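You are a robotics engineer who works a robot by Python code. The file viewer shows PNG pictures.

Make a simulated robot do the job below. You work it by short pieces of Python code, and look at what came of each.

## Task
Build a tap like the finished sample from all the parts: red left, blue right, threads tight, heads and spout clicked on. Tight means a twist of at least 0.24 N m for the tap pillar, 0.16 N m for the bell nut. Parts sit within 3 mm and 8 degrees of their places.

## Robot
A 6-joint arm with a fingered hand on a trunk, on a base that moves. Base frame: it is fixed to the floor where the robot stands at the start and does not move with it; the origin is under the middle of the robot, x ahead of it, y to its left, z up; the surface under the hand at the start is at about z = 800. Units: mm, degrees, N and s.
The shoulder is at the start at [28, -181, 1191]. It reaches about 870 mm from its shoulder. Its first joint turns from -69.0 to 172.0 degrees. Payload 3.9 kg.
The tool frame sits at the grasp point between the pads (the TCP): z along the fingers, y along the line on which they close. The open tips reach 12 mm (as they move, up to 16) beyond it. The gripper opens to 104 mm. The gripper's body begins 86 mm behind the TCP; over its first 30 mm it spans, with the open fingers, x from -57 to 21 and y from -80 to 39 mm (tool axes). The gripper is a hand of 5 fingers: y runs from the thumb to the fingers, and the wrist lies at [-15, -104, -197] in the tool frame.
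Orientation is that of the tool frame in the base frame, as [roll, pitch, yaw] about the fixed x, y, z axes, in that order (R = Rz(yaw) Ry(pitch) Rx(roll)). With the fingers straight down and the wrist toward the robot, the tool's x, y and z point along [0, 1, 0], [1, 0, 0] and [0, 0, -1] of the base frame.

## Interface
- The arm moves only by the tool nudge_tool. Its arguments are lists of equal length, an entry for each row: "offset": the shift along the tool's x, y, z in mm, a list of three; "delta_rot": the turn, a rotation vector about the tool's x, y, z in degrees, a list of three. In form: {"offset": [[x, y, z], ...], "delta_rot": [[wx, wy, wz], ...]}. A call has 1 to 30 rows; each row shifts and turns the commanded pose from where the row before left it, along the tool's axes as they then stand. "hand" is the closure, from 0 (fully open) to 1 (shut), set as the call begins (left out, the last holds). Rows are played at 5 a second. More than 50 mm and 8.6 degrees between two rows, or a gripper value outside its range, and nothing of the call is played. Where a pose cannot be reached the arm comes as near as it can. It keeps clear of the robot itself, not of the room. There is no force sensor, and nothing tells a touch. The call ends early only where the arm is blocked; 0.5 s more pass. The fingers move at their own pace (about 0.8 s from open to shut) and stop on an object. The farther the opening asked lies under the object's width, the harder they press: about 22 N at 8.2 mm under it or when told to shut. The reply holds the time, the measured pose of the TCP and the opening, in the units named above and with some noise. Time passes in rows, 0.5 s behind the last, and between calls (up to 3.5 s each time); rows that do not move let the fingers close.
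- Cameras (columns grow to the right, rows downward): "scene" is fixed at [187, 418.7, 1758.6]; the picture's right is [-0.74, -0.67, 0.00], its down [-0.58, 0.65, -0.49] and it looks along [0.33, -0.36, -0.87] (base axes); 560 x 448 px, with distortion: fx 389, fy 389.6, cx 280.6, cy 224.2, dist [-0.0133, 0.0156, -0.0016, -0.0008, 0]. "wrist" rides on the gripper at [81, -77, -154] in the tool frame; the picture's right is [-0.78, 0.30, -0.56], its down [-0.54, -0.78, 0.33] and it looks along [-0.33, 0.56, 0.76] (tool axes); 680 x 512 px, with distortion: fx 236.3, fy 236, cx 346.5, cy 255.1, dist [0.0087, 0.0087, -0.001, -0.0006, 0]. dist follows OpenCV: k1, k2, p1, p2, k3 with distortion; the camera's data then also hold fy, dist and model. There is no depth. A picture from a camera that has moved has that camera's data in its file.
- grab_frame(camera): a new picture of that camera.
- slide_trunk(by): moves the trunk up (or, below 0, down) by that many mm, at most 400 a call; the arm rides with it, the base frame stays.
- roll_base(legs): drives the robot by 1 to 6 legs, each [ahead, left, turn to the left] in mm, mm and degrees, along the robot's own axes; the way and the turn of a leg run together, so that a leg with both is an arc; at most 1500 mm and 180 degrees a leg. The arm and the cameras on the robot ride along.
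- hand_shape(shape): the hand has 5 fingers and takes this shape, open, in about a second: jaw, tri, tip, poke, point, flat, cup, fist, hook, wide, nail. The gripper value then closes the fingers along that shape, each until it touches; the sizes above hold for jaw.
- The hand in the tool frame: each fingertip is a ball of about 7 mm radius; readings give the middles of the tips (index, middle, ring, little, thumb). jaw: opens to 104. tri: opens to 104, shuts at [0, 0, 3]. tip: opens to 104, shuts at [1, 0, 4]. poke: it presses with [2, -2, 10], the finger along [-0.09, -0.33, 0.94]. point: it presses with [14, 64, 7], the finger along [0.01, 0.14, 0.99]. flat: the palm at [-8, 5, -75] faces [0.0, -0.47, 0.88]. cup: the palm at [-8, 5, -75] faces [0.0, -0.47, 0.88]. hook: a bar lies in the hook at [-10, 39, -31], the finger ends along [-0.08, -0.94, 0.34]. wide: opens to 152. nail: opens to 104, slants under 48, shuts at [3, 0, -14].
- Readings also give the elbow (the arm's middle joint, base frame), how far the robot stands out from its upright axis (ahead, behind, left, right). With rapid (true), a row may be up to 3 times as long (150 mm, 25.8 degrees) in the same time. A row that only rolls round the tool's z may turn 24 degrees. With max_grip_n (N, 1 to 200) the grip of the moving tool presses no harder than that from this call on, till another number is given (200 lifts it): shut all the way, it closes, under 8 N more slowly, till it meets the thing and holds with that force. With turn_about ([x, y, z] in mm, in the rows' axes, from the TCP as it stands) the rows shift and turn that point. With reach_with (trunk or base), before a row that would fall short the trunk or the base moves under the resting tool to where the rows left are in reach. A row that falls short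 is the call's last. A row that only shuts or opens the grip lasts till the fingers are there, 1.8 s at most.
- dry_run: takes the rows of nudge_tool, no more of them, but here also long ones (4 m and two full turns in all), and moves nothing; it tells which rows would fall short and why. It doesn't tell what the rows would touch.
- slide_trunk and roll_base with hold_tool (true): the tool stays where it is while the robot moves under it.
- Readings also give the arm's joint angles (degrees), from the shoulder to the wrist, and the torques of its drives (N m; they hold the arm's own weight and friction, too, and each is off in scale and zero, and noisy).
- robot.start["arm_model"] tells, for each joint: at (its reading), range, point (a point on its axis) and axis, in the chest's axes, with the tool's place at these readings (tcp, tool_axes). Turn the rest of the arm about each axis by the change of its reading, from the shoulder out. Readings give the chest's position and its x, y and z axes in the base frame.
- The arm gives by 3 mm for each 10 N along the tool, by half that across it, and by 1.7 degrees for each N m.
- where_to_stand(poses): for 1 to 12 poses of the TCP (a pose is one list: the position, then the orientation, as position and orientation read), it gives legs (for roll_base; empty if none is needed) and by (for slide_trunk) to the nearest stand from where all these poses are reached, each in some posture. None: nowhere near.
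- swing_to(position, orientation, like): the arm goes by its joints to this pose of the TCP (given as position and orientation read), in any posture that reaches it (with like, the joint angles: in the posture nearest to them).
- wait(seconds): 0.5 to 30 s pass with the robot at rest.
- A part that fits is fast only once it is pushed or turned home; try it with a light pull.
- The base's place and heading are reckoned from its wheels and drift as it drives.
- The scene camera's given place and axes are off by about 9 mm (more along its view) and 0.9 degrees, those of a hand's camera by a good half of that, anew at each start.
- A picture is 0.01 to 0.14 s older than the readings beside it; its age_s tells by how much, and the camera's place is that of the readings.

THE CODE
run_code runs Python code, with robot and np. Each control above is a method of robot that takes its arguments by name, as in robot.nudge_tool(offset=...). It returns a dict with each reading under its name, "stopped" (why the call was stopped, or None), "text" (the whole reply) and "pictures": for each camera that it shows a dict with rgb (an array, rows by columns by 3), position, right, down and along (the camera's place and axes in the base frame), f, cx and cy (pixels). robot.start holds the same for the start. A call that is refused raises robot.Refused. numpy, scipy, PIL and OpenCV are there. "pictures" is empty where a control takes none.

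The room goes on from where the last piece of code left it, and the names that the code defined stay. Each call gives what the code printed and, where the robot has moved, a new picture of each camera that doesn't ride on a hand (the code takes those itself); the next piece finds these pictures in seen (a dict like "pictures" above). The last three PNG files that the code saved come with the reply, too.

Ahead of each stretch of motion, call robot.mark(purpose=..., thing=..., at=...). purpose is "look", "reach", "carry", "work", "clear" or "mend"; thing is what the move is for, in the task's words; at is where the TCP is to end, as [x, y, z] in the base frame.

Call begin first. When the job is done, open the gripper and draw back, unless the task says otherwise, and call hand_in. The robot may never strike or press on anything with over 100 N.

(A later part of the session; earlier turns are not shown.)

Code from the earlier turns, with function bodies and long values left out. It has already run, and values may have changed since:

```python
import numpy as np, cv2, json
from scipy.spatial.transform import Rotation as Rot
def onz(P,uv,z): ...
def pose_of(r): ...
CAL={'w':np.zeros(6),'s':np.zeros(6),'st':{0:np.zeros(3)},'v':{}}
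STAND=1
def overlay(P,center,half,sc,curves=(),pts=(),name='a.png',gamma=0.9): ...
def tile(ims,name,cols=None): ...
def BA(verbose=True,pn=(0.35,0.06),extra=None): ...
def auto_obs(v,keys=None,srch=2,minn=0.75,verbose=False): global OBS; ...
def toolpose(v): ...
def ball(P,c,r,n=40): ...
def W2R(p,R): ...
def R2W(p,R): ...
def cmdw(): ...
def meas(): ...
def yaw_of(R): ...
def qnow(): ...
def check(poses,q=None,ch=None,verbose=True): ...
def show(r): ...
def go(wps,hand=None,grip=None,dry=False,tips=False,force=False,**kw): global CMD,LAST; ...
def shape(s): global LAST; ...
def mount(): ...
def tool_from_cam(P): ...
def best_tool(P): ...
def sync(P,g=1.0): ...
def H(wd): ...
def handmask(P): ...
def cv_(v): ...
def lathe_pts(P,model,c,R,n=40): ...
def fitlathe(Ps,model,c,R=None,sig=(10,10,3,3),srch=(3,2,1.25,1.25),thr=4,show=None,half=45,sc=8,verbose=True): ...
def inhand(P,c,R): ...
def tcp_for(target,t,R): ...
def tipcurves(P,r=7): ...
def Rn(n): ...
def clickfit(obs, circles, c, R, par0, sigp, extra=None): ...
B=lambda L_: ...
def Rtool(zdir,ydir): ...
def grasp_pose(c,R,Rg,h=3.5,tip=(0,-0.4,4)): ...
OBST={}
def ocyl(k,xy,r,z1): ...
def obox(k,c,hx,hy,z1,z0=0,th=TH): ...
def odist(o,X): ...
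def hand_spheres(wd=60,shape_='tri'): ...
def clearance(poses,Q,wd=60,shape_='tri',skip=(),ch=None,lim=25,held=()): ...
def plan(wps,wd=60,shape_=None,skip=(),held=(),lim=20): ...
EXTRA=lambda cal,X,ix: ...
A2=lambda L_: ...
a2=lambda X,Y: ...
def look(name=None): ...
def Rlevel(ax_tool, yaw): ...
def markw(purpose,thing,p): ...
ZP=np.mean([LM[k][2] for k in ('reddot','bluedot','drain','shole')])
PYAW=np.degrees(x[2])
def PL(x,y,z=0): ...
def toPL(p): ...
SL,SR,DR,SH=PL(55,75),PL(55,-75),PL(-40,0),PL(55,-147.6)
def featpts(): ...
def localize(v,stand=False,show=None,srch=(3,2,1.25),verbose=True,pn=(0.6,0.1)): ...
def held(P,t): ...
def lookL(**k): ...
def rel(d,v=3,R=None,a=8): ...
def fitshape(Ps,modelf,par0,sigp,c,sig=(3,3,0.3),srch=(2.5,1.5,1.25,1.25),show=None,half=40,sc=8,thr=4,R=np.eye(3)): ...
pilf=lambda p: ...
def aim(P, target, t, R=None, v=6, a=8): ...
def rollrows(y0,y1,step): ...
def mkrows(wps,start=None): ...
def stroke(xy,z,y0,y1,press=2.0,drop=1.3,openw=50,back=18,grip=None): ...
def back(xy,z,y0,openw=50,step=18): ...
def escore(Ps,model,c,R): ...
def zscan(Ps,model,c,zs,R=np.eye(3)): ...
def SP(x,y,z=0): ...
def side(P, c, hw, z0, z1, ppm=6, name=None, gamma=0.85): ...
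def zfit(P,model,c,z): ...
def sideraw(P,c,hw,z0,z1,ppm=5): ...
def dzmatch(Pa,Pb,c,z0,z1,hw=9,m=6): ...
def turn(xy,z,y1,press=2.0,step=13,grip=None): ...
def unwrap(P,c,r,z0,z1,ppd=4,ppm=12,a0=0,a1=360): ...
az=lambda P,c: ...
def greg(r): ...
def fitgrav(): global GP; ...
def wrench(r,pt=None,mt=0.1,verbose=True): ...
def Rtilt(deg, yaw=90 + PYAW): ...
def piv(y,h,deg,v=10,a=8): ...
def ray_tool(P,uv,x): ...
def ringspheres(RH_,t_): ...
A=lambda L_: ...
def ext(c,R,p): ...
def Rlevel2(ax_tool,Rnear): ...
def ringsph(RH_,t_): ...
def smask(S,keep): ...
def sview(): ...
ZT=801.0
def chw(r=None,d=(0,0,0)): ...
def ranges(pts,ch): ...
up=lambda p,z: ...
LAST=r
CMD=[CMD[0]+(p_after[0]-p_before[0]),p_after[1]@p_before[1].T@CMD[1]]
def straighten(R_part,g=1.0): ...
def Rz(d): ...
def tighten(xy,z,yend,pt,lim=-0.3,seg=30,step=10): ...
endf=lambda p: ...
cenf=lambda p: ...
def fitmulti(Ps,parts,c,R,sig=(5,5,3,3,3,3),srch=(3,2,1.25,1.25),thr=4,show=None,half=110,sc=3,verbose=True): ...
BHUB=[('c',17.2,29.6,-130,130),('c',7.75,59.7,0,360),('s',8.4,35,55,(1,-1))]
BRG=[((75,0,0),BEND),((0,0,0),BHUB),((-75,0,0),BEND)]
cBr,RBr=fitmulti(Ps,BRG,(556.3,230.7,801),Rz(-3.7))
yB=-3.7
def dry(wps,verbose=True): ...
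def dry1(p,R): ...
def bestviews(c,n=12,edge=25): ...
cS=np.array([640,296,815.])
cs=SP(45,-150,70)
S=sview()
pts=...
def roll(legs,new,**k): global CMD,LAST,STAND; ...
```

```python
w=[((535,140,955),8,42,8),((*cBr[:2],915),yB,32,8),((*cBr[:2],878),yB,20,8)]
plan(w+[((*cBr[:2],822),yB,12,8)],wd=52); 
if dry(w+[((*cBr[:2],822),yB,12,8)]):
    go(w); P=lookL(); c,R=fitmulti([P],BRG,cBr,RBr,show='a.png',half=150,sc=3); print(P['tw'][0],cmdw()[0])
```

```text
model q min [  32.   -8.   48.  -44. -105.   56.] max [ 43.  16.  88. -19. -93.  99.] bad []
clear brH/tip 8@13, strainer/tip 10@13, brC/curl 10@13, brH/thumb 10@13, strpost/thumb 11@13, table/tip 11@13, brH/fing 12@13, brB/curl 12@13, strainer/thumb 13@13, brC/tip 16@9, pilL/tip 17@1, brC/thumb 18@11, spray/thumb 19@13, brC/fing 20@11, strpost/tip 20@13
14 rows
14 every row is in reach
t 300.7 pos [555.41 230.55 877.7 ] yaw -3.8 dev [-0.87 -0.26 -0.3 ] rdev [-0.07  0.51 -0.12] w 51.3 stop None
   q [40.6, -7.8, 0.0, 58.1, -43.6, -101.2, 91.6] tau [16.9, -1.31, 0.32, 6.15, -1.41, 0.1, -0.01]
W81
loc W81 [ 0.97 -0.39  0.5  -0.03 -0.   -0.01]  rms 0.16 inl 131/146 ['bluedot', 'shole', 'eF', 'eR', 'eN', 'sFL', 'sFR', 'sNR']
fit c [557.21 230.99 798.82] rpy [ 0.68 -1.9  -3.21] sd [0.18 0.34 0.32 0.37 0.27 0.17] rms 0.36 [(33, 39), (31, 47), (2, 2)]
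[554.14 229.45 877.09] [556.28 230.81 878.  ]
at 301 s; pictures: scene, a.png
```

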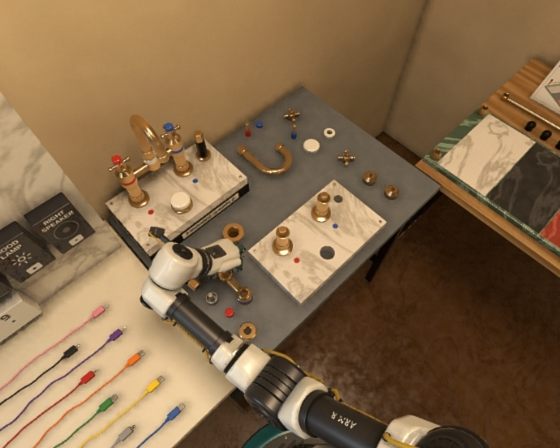

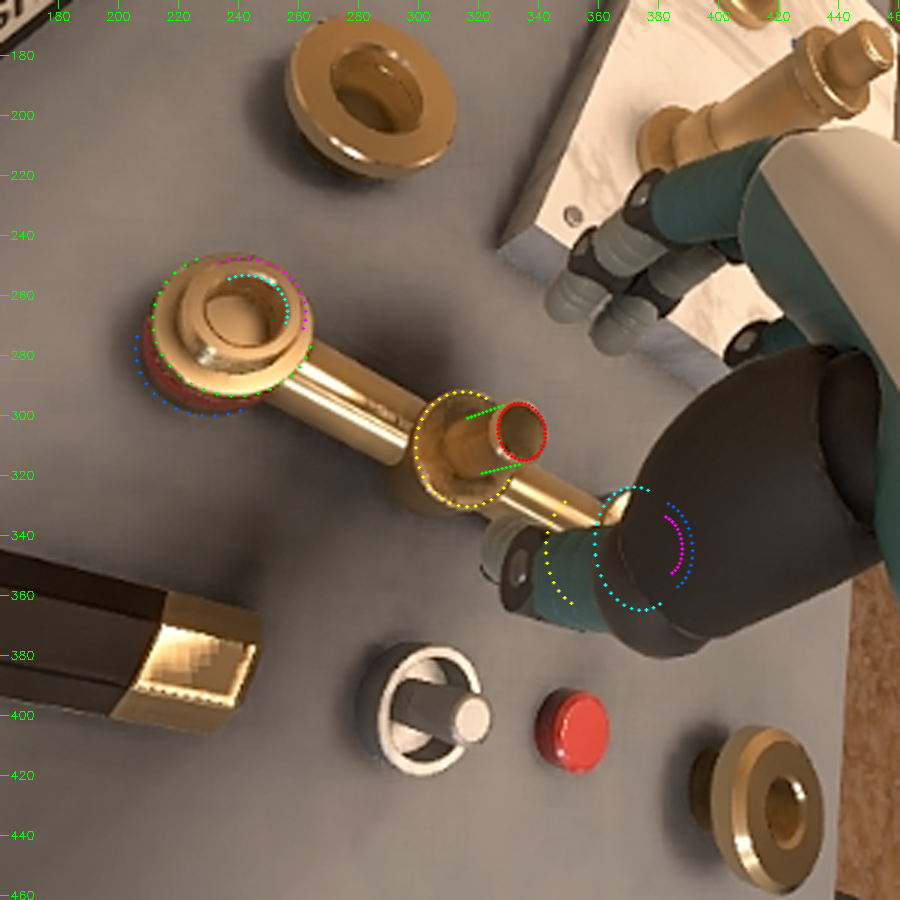

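```python
tg=up(cBr,821.5)
a=aim(P,tg,np.zeros(3),yB); print(a[0])
go([(a[0]+[0,0,22],yB,18,8),(a[0],yB,10,8)])
P=lookL(); print(P['tw'][0])
go([(None,2)],hand=1,tips=True); Pg=lookL(); print(Pg['tw'][0])
c,R=fitmulti([Pg],BRG,cBr,RBr,sig=(3,3,.3,.5,.2,3),show='a.png',half=150,sc=3); wrench(LAST);
```

```text
[558.42 232.16 822.41]
t 302.1 pos [558.91 231.13 820.2 ] yaw -3.7 dev [ 0.49 -1.03 -2.21] rdev [-0.07  0.51 -0.02] w 51.3 stop None
   q [40.5, -7.3, 0.0, 47.9, -42.4, -93.4, 98.5] tau [17.26, -1.36, 0.27, 6.36, -1.54, -0.01, 0.01]
W82
loc W82 [ 0.46  0.24  0.49 -0.07 -0.03  0.08]  rms 0.16 inl 138/149 ['bluedot', 'drain', 'shole', 'eF', 'eR', 'eN', 'sFR']
[558.07 230.3  821.37]
t 304.3 pos [558.11 231.04 822.2 ] yaw -3.7 dev [-0.31 -1.13 -0.21] rdev [-0.07  0.41 -0.02] w 25.6 stop None
   q [40.5, -7.3, 0.0, 47.8, -42.4, -93.4, 98.4] tau [16.49, -1.45, 0.34, 5.83, -1.39, -0.42, -0.05]
   tips [[9.2, 18.1, 4.4], [-9.1, 20.8, 4.3], [-25.5, -7.0, -63.3], [-35.6, -6.1, -68.6], [0.2, -22.4, 3.6]]
W83
loc W83 [ 0.58  0.14  0.6  -0.06 -0.05  0.09]  rms 0.14 inl 150/155 ['bluedot', 'drain', 'shole', 'eF', 'eR', 'eN', 'sFL', 'sFR']
[558.7  230.15 821.85]
fit c [556.49 230.95 801.11] rpy [-0.13 -0.1  -3.73] sd [0.09 0.15 0.18 0.25 0.12 0.09] rms 0.21 [(45, 48), (11, 15), (5, 5)]
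   F [-1.7  0.8  0.6] M [-0.06 -0.02 -0.01] sd Mz 0.06 dtau [-0.65 -0.73 -0.19 -0.02 -0.35 -0.05]
at 304 s; pictures: scene, a.png
```

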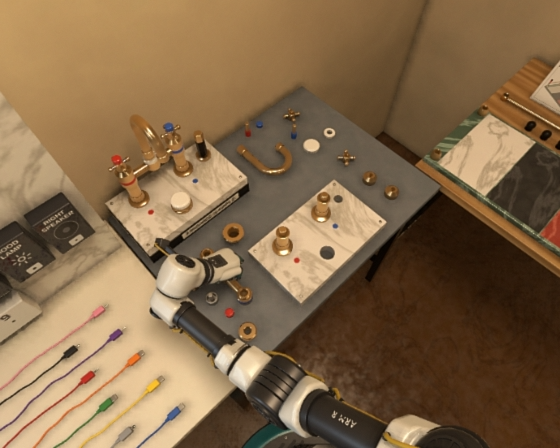

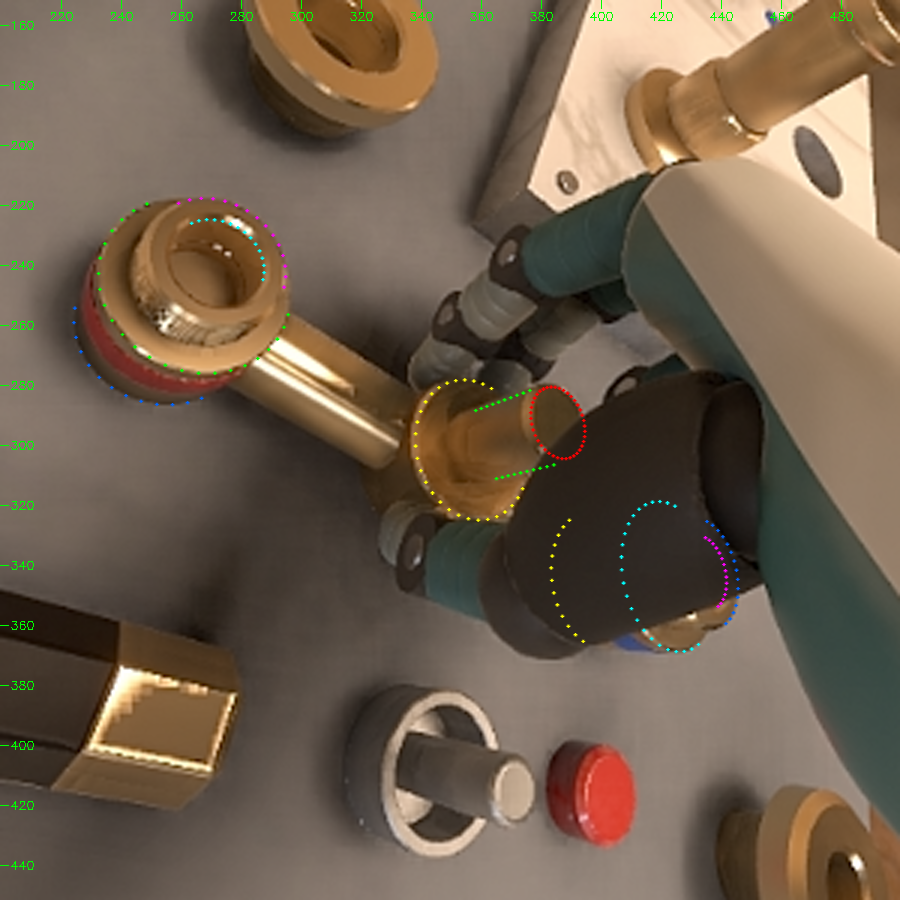

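```python
def rel_pose(P,c,R):
    p,Rt=P['tw']; return Rt.T@(c-p),Rt.T@R
def abs_pose(P,t,Rr):
    p,Rt=P['tw']; return p+Rt@t,Rt@Rr
tB,RB=rel_pose(Pg,c,R); print(tB,Rot.from_matrix(RB).as_euler('xyz',degrees=True))
for k in ('brR','brB','brC','brH'): OBST.pop(k)
markw('carry','bridge body',PL(55,0,103))
go([rel([0,0,12],6),rel([0,0,50],16)],tips=True); wrench(LAST)
P=lookL(); 
def polymask(polys):
    m=np.zeros((512,680),np.uint8)
    for p_ in polys: cv2.fillPoly(m,[np.array(p_,np.int32)],1)
    return m
MB=polymask([[(334,268),(355,240),(400,200),(680,200),(680,512),(480,400),(450,340),(442,348),(405,366),(380,373),(360,360),(330,352),(323,325),(334,316),(345,322),(362,328),(382,303),(400,286),(385,279),(360,276),(337,286)]])
P['mask']=MB; Pg['mask']=MB
c1,R1=fitmulti([P],BRG,*abs_pose(P,tB,RB),sig=(3,3,3,3,3,3),show='a.png',half=150,sc=3)
t1,RB1=rel_pose(P,c1,R1); print(t1,Rot.from_matrix(RB1).as_euler('xyz',degrees=True))
c0_,R0_=fitmulti([Pg],BRG,*abs_pose(Pg,tB,RB),sig=(3,3,3,3,3,3)); t0,RB0=rel_pose(Pg,c0_,R0_); print(t0,Rot.from_matrix(RB0).as_euler('xyz',degrees=True))
```

```text
[-2.1  -0.68 20.76] [179.96   0.54  -0.03]
t 305.8 pos [559.11 230.73 875.6 ] yaw -3.7 dev [ 0.69 -1.43  3.19] rdev [-0.07  0.41 -0.02] w 23.5 stop None
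   q [41.2, -7.8, 0.0, 56.6, -43.4, -100.5, 92.3] tau [20.03, -1.1, 0.29, 7.86, -2.38, -0.06, -0.03]
   tips [[10.4, 17.4, 2.4], [-8.0, 20.4, 4.2], [-25.5, -3.4, -66.8], [-36.5, -5.3, -71.4], [0.2, -22.4, 3.6]]
   F [-0.9  0.6  6.7] M [-0.06 -0.03  0.08] sd Mz 0.06 dtau [ 2.79 -0.33  1.86 -1.03 -0.07 -0.03]
W84
loc W84 [-0.12 -0.41  0.19 -0.01 -0.04  0.05]  rms 0.15 inl 127/138 ['bluedot', 'shole', 'eF', 'eR', 'eN', 'sFL', 'sFR']
fit c [556.28 230.75 852.92] rpy [ 0.76 -1.56 -2.88] sd [0.14 0.18 0.25 0.3  0.13 0.1 ] rms 0.25 [(35, 43), (26, 31), (5, 5)]
[-1.93 -0.5  21.59] [-179.12    1.85   -0.87]
fit c [556.54 231.03 801.09] rpy [-0.14 -0.21 -3.74] sd [0.1  0.15 0.18 0.26 0.11 0.08] rms 0.25 [(45, 50), (13, 17), (13, 13)]
[-2.06 -0.77 20.77] [179.94   0.65  -0.02]
at 306 s; pictures: scene, a.png
```

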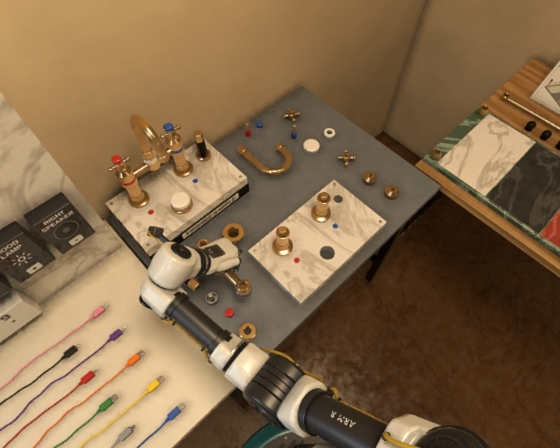

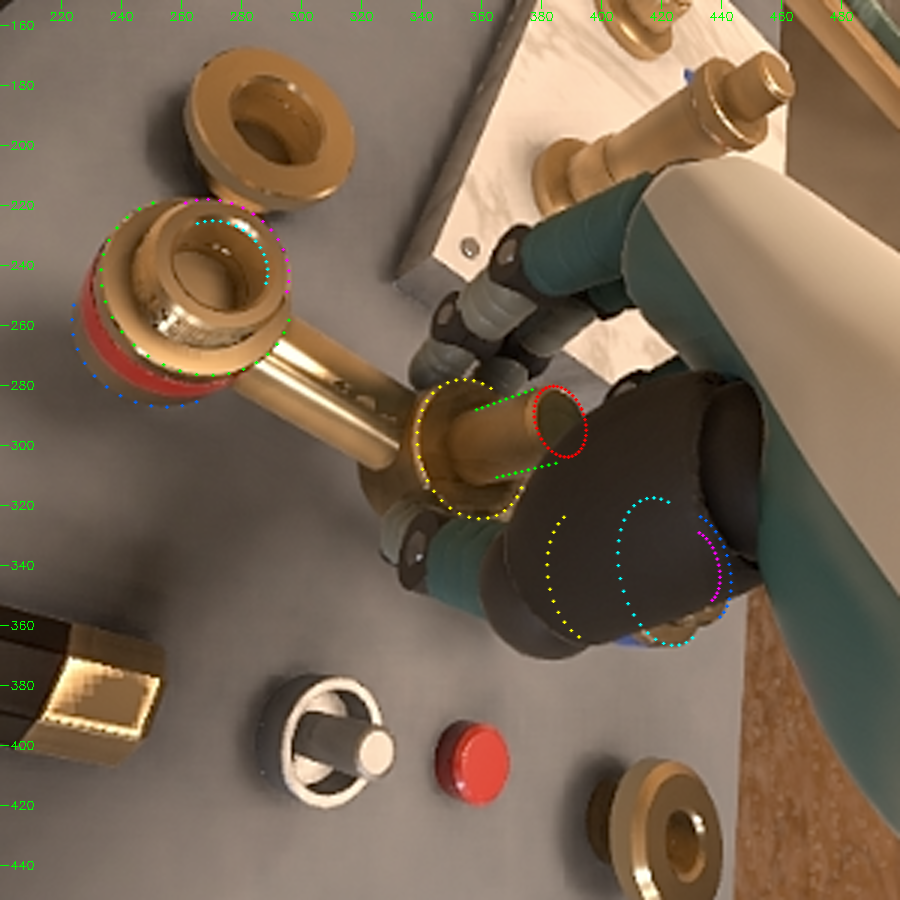

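```python
RBt=Rz(90+PYAW); cBt=PL(55,0,82)
def place_pose(P,t,Rr,c_t,R_t,v=6,a=8):
    # command that brings a held part (t,Rr in the tool frame as picture P shows it) to pose c_t,R_t
    pc,Rc=cmdw(); pm,Rm=P['tw']; Rt=R_t@Rr.T; pt=np.array(c_t)-Rt@t
    return (pt+(pc-pm),Rt@Rm.T@Rc,v,a)
pp_=place_pose(P,t1,RB1,cBt+[0,0,23],RBt); print(pp_[0],yaw_of(pp_[1]))
w=[((556,205,925),6,22,7),((545,130,965),35,26,7),((515,30,972),75,26,7),(pp_[0]+[0,0,6],pp_[1],16,6),(pp_[0],pp_[1],6,6)]
plan(w,wd=35)
if dry(w):
    go(w,tips=True); P=lookL(); P['mask']=MB
    c1,R1=fitmulti([P],BRG,*abs_pose(P,t1,RB1),sig=(3,3,3,3,3,3),show='a.png',half=150,sc=3)
    t1,RB1=rel_pose(P,c1,R1); print(t1,Rot.from_matrix(RB1).as_euler('xyz',degrees=True)); print(toPL(c1+R1@[75,0,0]),toPL(c1+R1@[-75,0,0]))
```

```text
[495.74   2.74 955.22] 85.37626431361568
model q min [  13.   -7.   62.  -43. -102.   11.] max [ 40.  53.  99.  46. -69.  87.] bad []
clear 
18 rows
18 every row is in reach
t 310.0 pos [498.15   2.96 958.2 ] yaw 85.2 dev [2.41 0.22 2.98] rdev [ 0.16  0.17 -0.2 ] w 23.9 stop None
   q [14.3, 51.7, 0.0, 98.5, 44.5, -71.5, 11.6] tau [13.09, 15.53, 0.31, 5.84, -1.3, 1.39, 0.05]
   tips [[8.8, 17.7, 3.7], [-8.0, 20.4, 4.2], [-25.5, -3.4, -66.8], [-36.5, -5.3, -71.4], [1.1, -22.4, 3.7]]
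W85
loc W85 [ 1.21  0.91  0.2  -0.04  0.03  0.01]  rms 0.14 inl 236/240 ['reddot', 'bluedot', 'drain', 'smp_red', 'smp_blue', 'eF', 'eR', 'eN', 'eL', 'sFL']
fit c [495.48   0.26 935.65] rpy [ 1.28 -0.55 86.09] sd [0.29 0.18 0.26 0.24 0.39 0.15] rms 0.21 [(15, 17), (19, 23), (1, 3)]
[-2.18 -0.52 22.01] [-178.19    1.94   -1.06]
[ 55.28  77.12 105.59] [ 54.94 -72.87 104.15]
at 310 s; pictures: scene, a.png
```

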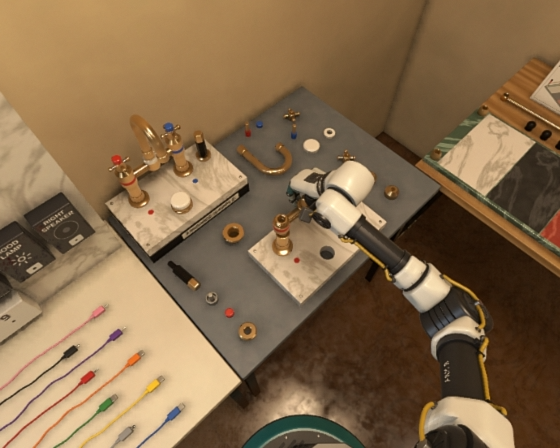

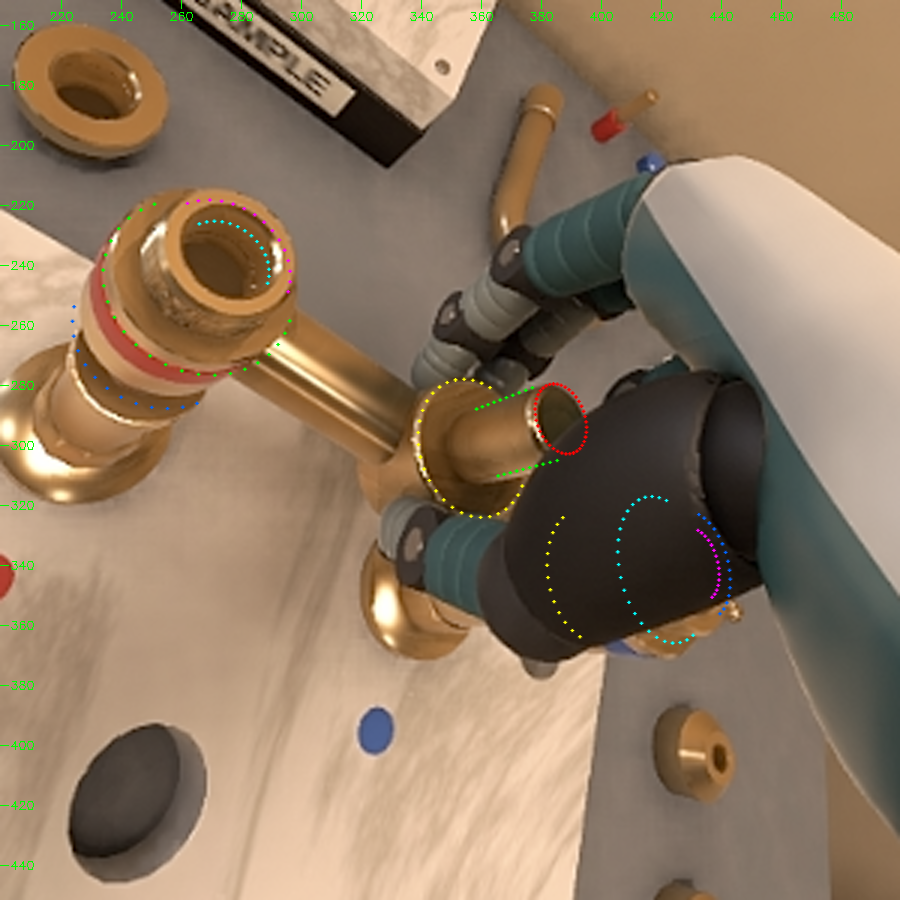

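```python
BEND=[('c',19.9,27.8,-100,100),('c',9.6,39.3,0,360),('c',14,39.3,110,250),('c',20,0,-50,50)]
BRG=[((75,0,0),BEND),((0,0,0),BHUB),((-75,0,0),BEND)]
ca,Ra=abs_pose(P,t1,RB1)
for dy in (-1.5,-2.5,-3.5):
    c2,R2=fitmulti([P],BRG,ca,Rz(dy)@Ra,sig=(3,3,3,3,3,3))
c2,R2=fitmulti([P],BRG,ca,Rz(-2.5)@Ra,sig=(3,3,3,3,3,3),show='a.png',half=125,sc=5)
print(toPL(c2+R2@[75,0,0]),toPL(c2+R2@[-75,0,0]))
S=sview(); overlay(S,c2,40,12,[c2+R2@np.array(o)+X@R2.T for o,m in BRG for X,_,_,_ in lathe_pts(S,m,c2+R2@np.array(o),R2)],name='b.png');
```

```text
fit c [496.37   0.52 936.85] rpy [-0.35 -0.4  84.37] sd [0.16 0.13 0.21 0.16 0.24 0.09] rms 0.28 [(48, 56), (24, 30), (4, 5)]
fit c [496.27   0.52 936.86] rpy [-0.24 -0.31 84.28] sd [0.17 0.12 0.21 0.15 0.25 0.1 ] rms 0.24 [(41, 47), (21, 27), (4, 5)]
fit c [495.22   0.75 935.94] rpy [ 1.35 -1.34 83.3 ] sd [0.3  0.14 0.21 0.15 0.47 0.12] rms 0.39 [(22, 33), (18, 24), (4, 5)]
fit c [496.27   0.52 936.86] rpy [-0.24 -0.31 84.28] sd [0.17 0.12 0.21 0.15 0.25 0.1 ] rms 0.24 [(41, 47), (21, 27), (4, 5)]
[ 58.4   77.39 106.49] [ 53.35 -72.52 105.67]
at 310 s; pictures: a.png, b.png
```

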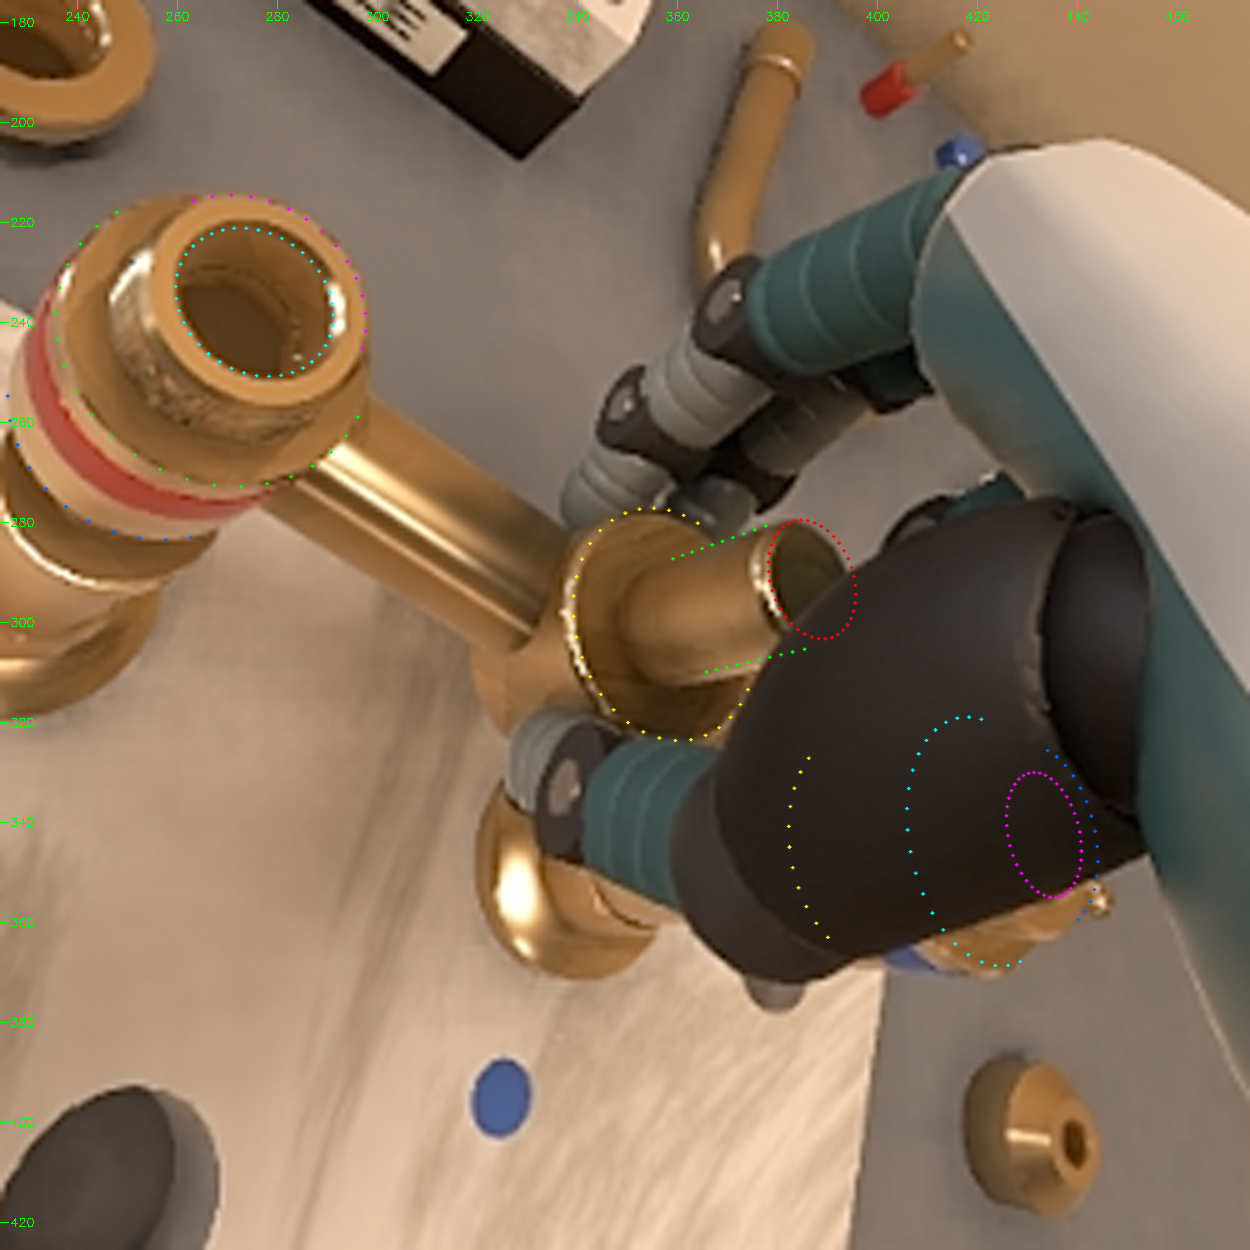

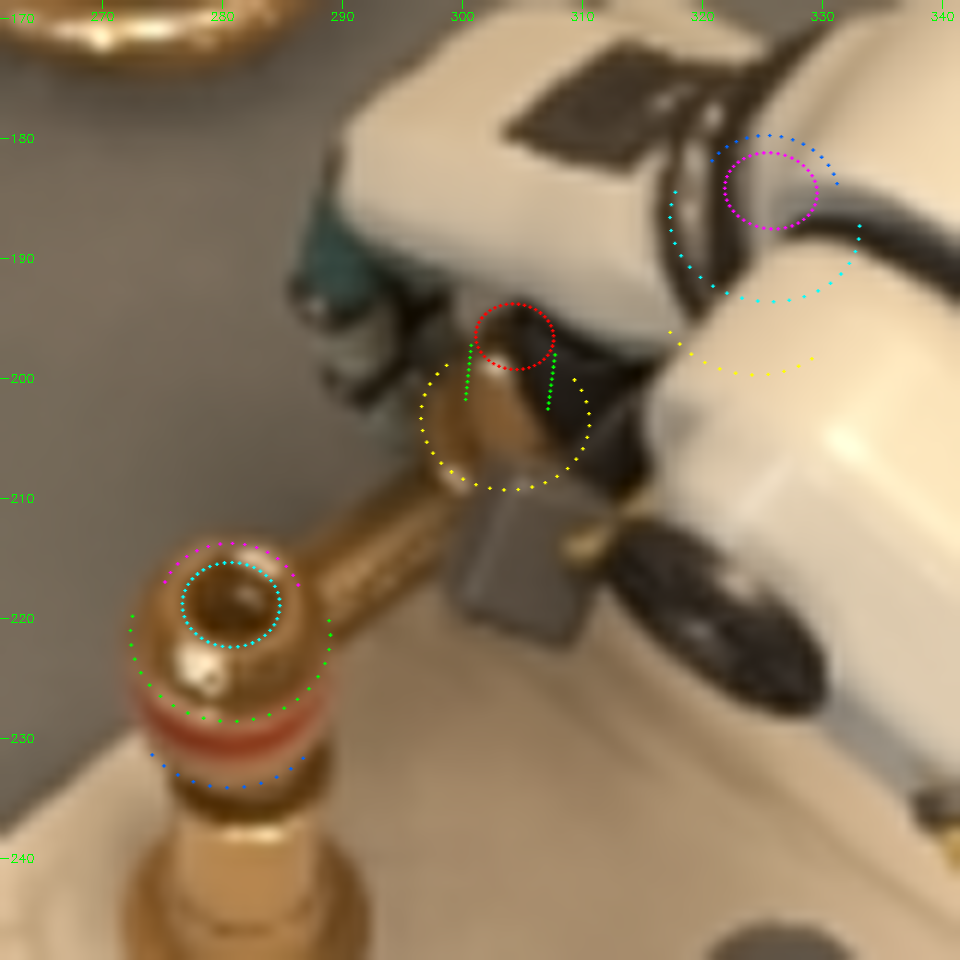

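```python
t1,RB1=rel_pose(P,c2,R2)
def brlook(show=None,dy=0):
    global P,c1,R1,t1,RB1
    P=lookL(); P['mask']=MB; ca,Ra=abs_pose(P,t1,RB1)
    c1,R1=fitmulti([P],BRG,ca,Rz(dy)@Ra,sig=(2,2,2,2,2,3),srch=(4,3,2,1.25,1.25),show=show,half=125,sc=4)
    t1,RB1=rel_pose(P,c1,R1); print('in hand',t1,Rot.from_matrix(RB1).as_euler('xyz',degrees=True)); print('ends',toPL(c1+R1@[75,0,0]),toPL(c1+R1@[-75,0,0]))
go([place_pose(P,t1,RB1,cBt+[0,0,19],RBt,3,1.5)]); brlook('a.png'); wrench(LAST);
```

```text
t 310.9 pos [496.04   1.27 951.3 ] yaw 87.3 dev [1.32 0.8  1.17] rdev [-0.23  0.35 -0.04] w 23.6 stop None
   q [14.5, 51.5, 0.0, 97.3, 45.5, -71.0, 8.2] tau [13.81, 14.72, 0.33, 5.44, -1.24, 1.23, -0.03]
W86
loc W86 [ 1.53  0.96 -0.7  -0.07  0.05 -0.02]  rms 0.15 inl 220/227 ['reddot', 'bluedot', 'drain', 'smp_red', 'smp_blue', 'eF', 'eR', 'eN', 'eL', 'sFL']
fit c [495.11  -3.04 931.46] rpy [ 0.06  0.66 87.22] sd [0.19 0.14 0.2  0.14 0.27 0.1 ] rms 0.32 [(42, 45), (26, 27), (6, 8)]
in hand [-2.25  0.12 20.42] [-179.76    1.4    -0.01]
ends [53.64 73.79 99.81] [ 56.27 -76.18 101.53]
   F [-0.4 -0.4  5.2] M [0.03 0.01 0.09] sd Mz 0.06 dtau [ 2.7   1.85  1.19 -0.34  0.46 -0.03]
at 311 s; pictures: scene, a.png
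```

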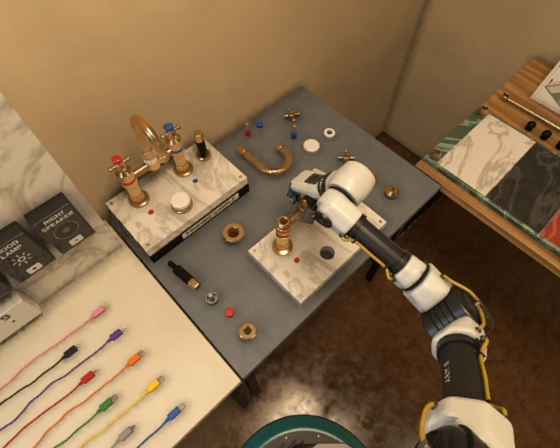

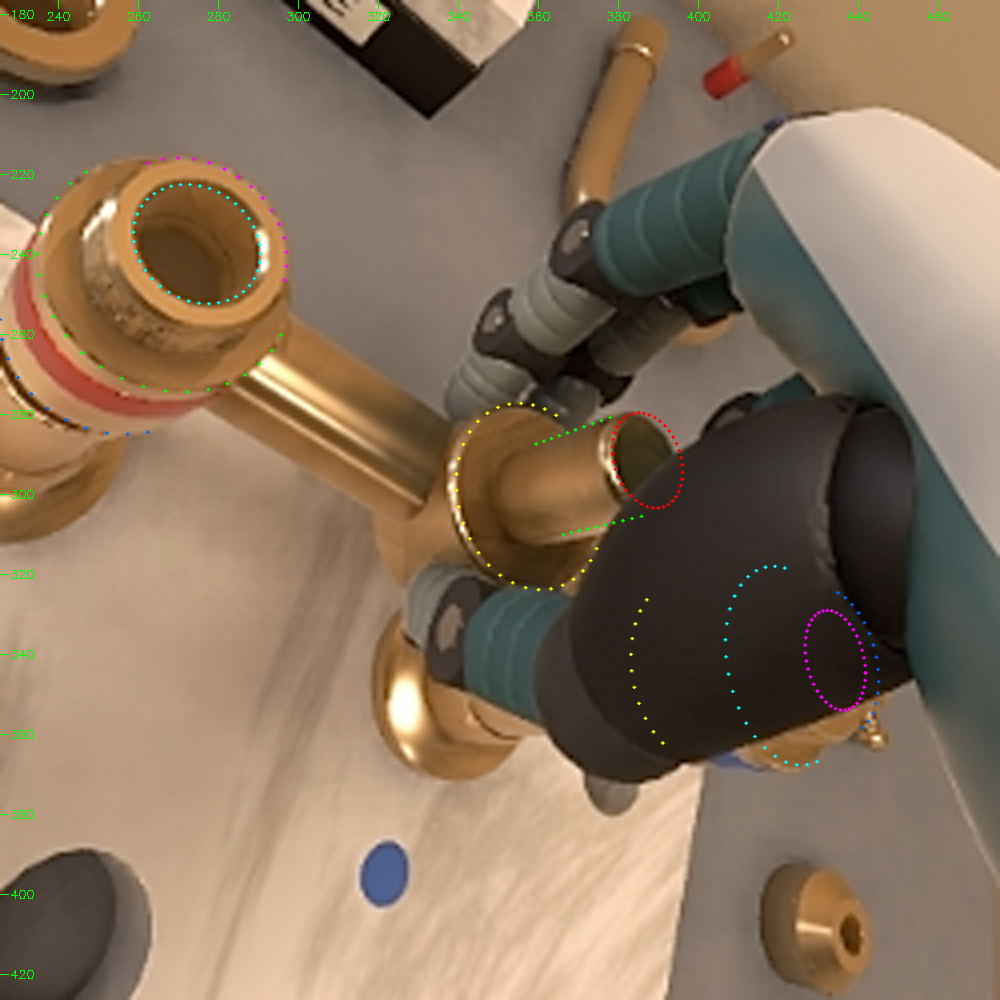

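```python
p_=place_pose(P,t1,RB1,cBt+[0,0,18],Rz(0.3)@RBt,2,1.0)
go([p_,(p_[0]-[0,0,6],p_[1],2,1)]); brlook('a.png'); wrench(LAST);
```

```text
t 312.2 pos [496.44   1.47 945.5 ] yaw 86.6 dev [1.6  0.04 2.01] rdev [ 0.13  0.5  -0.03] w 24.1 stop None
   q [14.1, 51.3, 0.0, 96.8, 45.7, -70.5, 8.8] tau [12.71, 15.47, 0.26, 5.68, -1.3, 1.34, 0.03]
W87
loc W87 [ 1.77  0.72 -1.03 -0.05  0.06 -0.02]  rms 0.16 inl 214/216 ['reddot', 'bluedot', 'drain', 'smp_red', 'smp_blue', 'eF', 'eR', 'eN', 'eL', 'sFL']
fit c [494.65  -2.13 926.14] rpy [ 0.06 -0.58 86.8 ] sd [0.2  0.13 0.2  0.15 0.27 0.1 ] rms 0.28 [(44, 49), (22, 25), (5, 5)]
in hand [-2.25  0.07 20.06] [-179.9     1.77   -0.28]
ends [53.67 74.68 96.12] [ 55.21 -75.3   94.6 ]
   F [-0.4 -0.4  5.5] M [ 0.01 -0.04  0.01] sd Mz 0.06 dtau [ 1.64  2.58  1.4  -0.4   0.57  0.03]
at 312 s; pictures: scene, a.png
```

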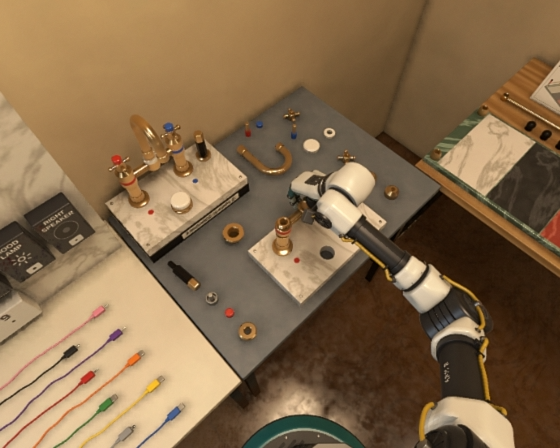

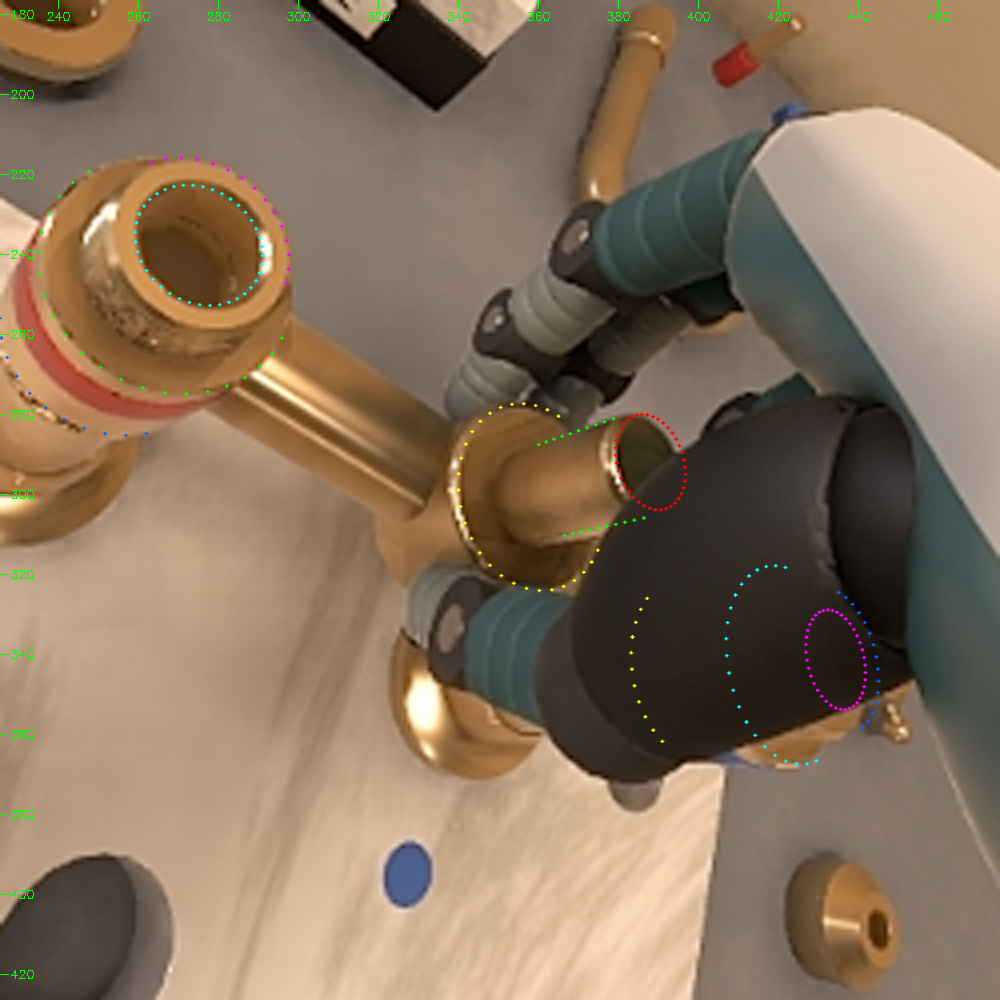

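```python
go([rel([0.4,0,-15],2.5)]); brlook('a.png'); wrench(LAST);
```

```text
t 313.7 pos [496.34   1.47 932.8 ] yaw 86.6 dev [1.1  0.04 4.31] rdev [-0.1   0.11 -0.03] w 24.1 stop None
   q [13.3, 50.3, 0.0, 95.9, 44.7, -68.8, 8.2] tau [9.03, 13.36, 0.27, 3.45, -1.18, 0.27, -0.15]
W88
loc W88 [-0.41  0.94 -0.77 -0.2  -0.05  0.  ]  rms 0.14 inl 195/196 ['reddot', 'bluedot', 'drain', 'smp_blue', 'eF', 'eR', 'eN', 'eL', 'sFL']
fit c [495.32  -2.41 914.6 ] rpy [-0.7   0.75 86.85] sd [0.21 0.17 0.22 0.15 0.31 0.11] rms 0.27 [(27, 34), (20, 25), (5, 5)]
in hand [-2.59  0.55 19.69] [179.54   0.47  -0.33]
ends [54.29 74.44 82.83] [ 55.94 -75.54  84.79]
   F [-1.8 -1.6 -1.5] M [-0.03 -0.03  0.05] sd Mz 0.06 dtau [-2.    0.52 -0.94 -0.28 -0.51 -0.15]
at 314 s; pictures: scene, a.png
```

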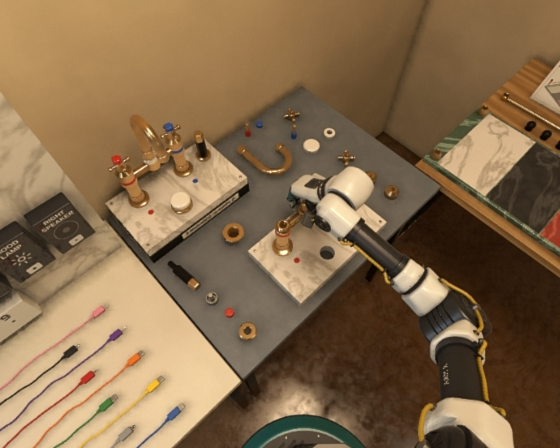

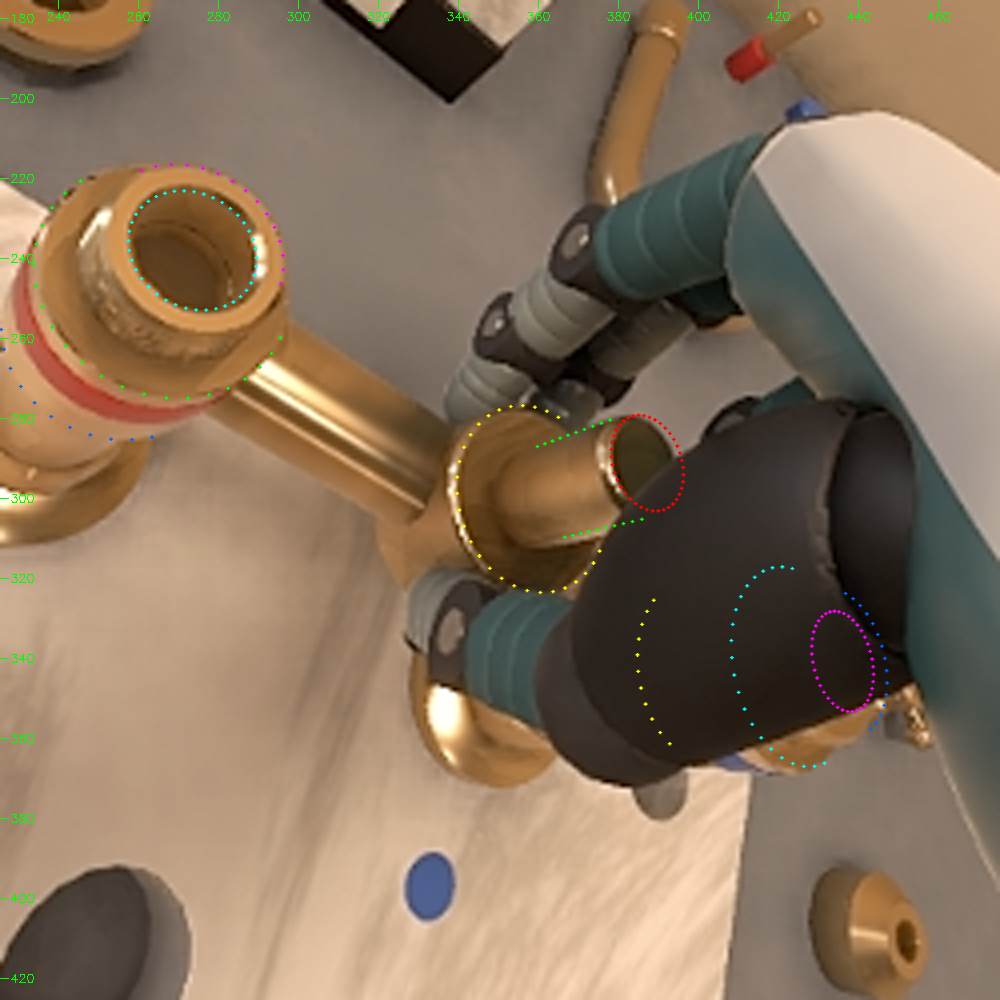

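```python
go([rel([0,0,-7],2),(None,1)],tips=True); brlook(); wrench(LAST);
```

```text
t 314.8 pos [496.24   1.57 932.3 ] yaw 86.5 dev [ 1.    0.14 10.81] rdev [-0.2   0.02 -0.12] w 24.5 stop None
   q [13.3, 50.0, 0.0, 95.6, 44.5, -68.4, 7.9] tau [6.51, 11.17, 0.27, 1.41, -0.57, -0.56, -0.2]
   tips [[8.8, 17.7, 3.7], [-8.0, 20.4, 4.2], [-25.5, -3.4, -66.8], [-36.5, -5.3, -71.4], [-0.5, -22.1, 3.7]]
W89
loc W89 [ 0.65  1.39  0.49 -0.09  0.01 -0.03]  rms 0.15 inl 193/194 ['reddot', 'bluedot', 'drain', 'smp_blue', 'eR', 'eN', 'eL', 'sFL']
fit c [495.12  -2.19 914.43] rpy [-0.71  0.5  86.82] sd [0.17 0.14 0.22 0.17 0.28 0.08] rms 0.27 [(36, 42), (22, 25), (6, 7)]
in hand [-2.53  0.42 19.24] [179.84   0.88  -0.29]
ends [54.12 74.65 82.99] [ 55.71 -75.34  84.3 ]
   F [-2.  -1.5 -8.5] M [0.04 0.01 0.09] sd Mz 0.06 dtau [-4.54 -1.65 -3.01  0.33 -1.34 -0.2 ]
at 315 s; pictures: scene
```

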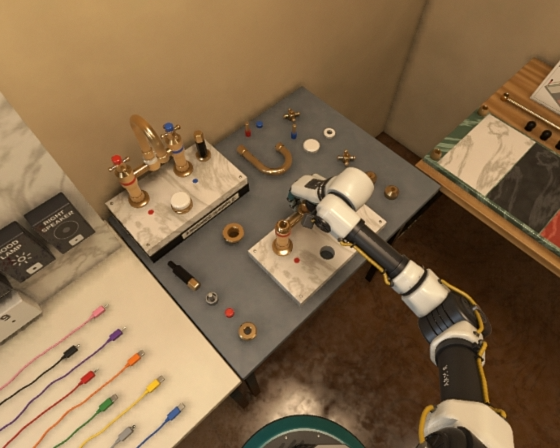

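```python
markw('work','bridge body',PL(55,0,102))
go([rel([0,0,-10],2.5),(None,1)],tips=True); brlook(); wrench(LAST);
```

```text
t 316.1 pos [496.65   1.97 931.2 ] yaw 86.7 dev [ 1.4   0.54 19.71] rdev [-0.43 -0.47  0.09] w 27.1 stop None
   q [13.5, 49.3, 0.0, 94.7, 44.0, -67.6, 7.0] tau [0.03, 8.27, 0.3, -2.34, 0.01, -1.45, -0.33]
   tips [[8.6, 17.3, 3.0], [-9.3, 19.8, 3.4], [-25.5, -3.4, -66.8], [-36.5, -5.3, -71.4], [-0.9, -22.2, 1.8]]
W90
loc W90 [ 0.24  0.81 -1.07 -0.06 -0.1   0.02]  rms 0.15 inl 193/195 ['reddot', 'bluedot', 'drain', 'smp_blue', 'eF', 'eR', 'eN', 'eL', 'sFL']
fit c [495.11  -2.27 912.71] rpy [-0.34  0.59 86.29] sd [0.19 0.13 0.19 0.13 0.28 0.08] rms 0.23 [(39, 46), (22, 23), (8, 8)]
in hand [-3.03 -0.48 17.85] [-179.29    0.96    0.38]
ends [54.81 74.58 81.14] [ 55.01 -75.41  82.7 ]
   F [  0.6  -3.1 -22.1] M [ 0.07 -0.03  0.11] sd Mz 0.07 dtau [-11.1   -4.51  -6.84   0.9   -2.24  -0.33]
at 316 s; pictures: scene
```

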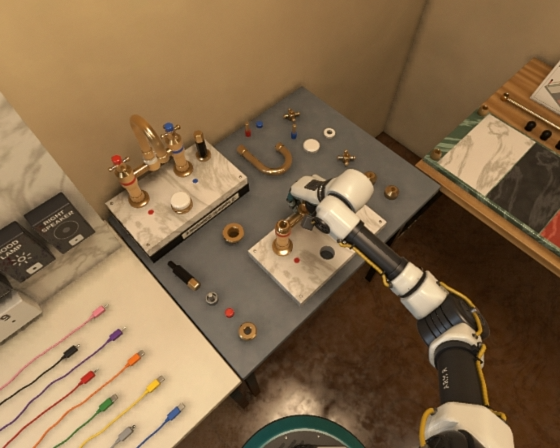

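```python
go([rel([0,0,28],6),(None,1)],tips=True); brlook(); wrench(LAST);
```

```text
t 317.7 pos [495.75   1.87 941.8 ] yaw 86.7 dev [0.5  0.44 2.31] rdev [0.02 0.4  0.07] w 25.4 stop None
   q [13.8, 51.2, 0.0, 96.5, 45.7, -69.9, 8.5] tau [13.66, 15.98, 0.35, 4.92, -1.84, 1.05, -0.1]
   tips [[9.4, 18.4, 3.3], [-8.4, 20.9, 4.7], [-25.5, -3.4, -66.8], [-36.5, -5.3, -71.4], [0.3, -21.6, 2.3]]
W91
loc W91 [ 0.59  1.3   0.29 -0.01  0.    0.1 ]  rms 0.13 inl 210/211 ['reddot', 'bluedot', 'drain', 'smp_blue', 'eF', 'eR', 'eN', 'eL', 'sFL']
fit c [494.62  -3.24 924.5 ] rpy [ 0.01 -0.72 86.98] sd [0.22 0.16 0.24 0.2  0.36 0.12] rms 0.34 [(19, 26), (17, 22), (4, 5)]
in hand [-3.16  0.63 18.09] [-179.97    1.84   -0.34]
ends [53.48 73.56 94.65] [ 55.48 -76.41  92.77]
   F [-1.4 -2.7  6. ] M [0.01 0.01 0.04] sd Mz 0.06 dtau [ 2.62  3.06  0.63 -0.94  0.28 -0.1 ]
at 318 s; pictures: scene
```

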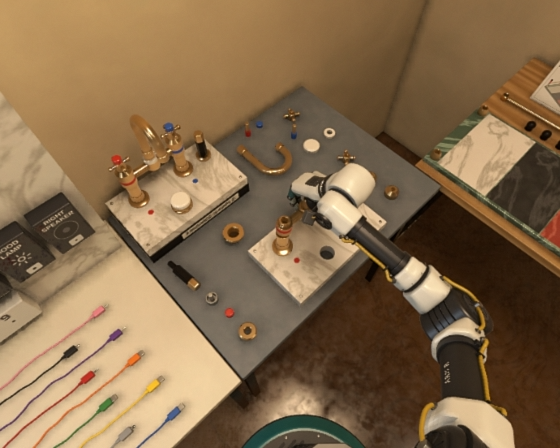

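```python
go([rel([0.3,0.5,-13],3),rel([0.3,0.5,-20],3.5),(None,1)]); brlook(); wrench(LAST); print(meas()[0][2]-t1[2]-ZP)
# flange pose for the next reach
Ps=[cv_(v) for v in ('W80','W81','W83','W42','W18','W13')]
flf=lambda p:[('c',p[0],p[1],0,360),('c',p[2],p[1],0,360),('c',p[3],p[4],-70,70),('c',p[5],0,-60,60)]
cF,pF=fitshape(Ps,flf,[28,30,16.5,28.5,23,19.7],[2,2,2,1,2,1],(627.6,131.5,ZT),sig=(3,3,.2),srch=(3,2,1.25,1.25),show='a.png',half=55,sc=5)
```

```text
t 319.3 pos [495.55   2.37 930.3 ] yaw 86.6 dev [-0.    0.44 10.81] rdev [-0.54 -0.57 -0.01] w 25.9 stop None
   q [13.1, 49.6, 0.0, 95.5, 43.8, -67.8, 7.6] tau [5.64, 11.56, 0.3, 1.62, -0.36, -0.53, -0.09]
W92
loc W92 [ 1.81  0.81 -0.33 -0.02  0.08 -0.09]  rms 0.16 inl 192/195 ['reddot', 'bluedot', 'drain', 'smp_blue', 'eF', 'eR', 'eN', 'eL', 'sFL']
fit c [495.94  -2.39 913.72] rpy [-0.63  0.27 87.13] sd [0.2  0.13 0.2  0.14 0.27 0.11] rms 0.24 [(39, 43), (23, 24), (3, 5)]
in hand [-3.07  0.49 17.42] [-179.63    1.47   -0.52]
ends [54.55 74.5  82.58] [ 56.94 -75.48  83.29]
   F [-2.3 -0.7 -8.5] M [ 0.07 -0.02  0.01] sd Mz 0.07 dtau [-5.41 -1.21 -2.85  0.54 -1.32 -0.09]
82.0981903957005
shape c [628.97 132.25 801.  ] par [28.48 29.26 16.01 28.59 21.45 19.21] sd [0.05 0.05 0.19 0.06 0.2  0.05 0.18 0.37 0.14] rms 0.31 inl 241/278
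at 319 s; pictures: scene, a.png
```

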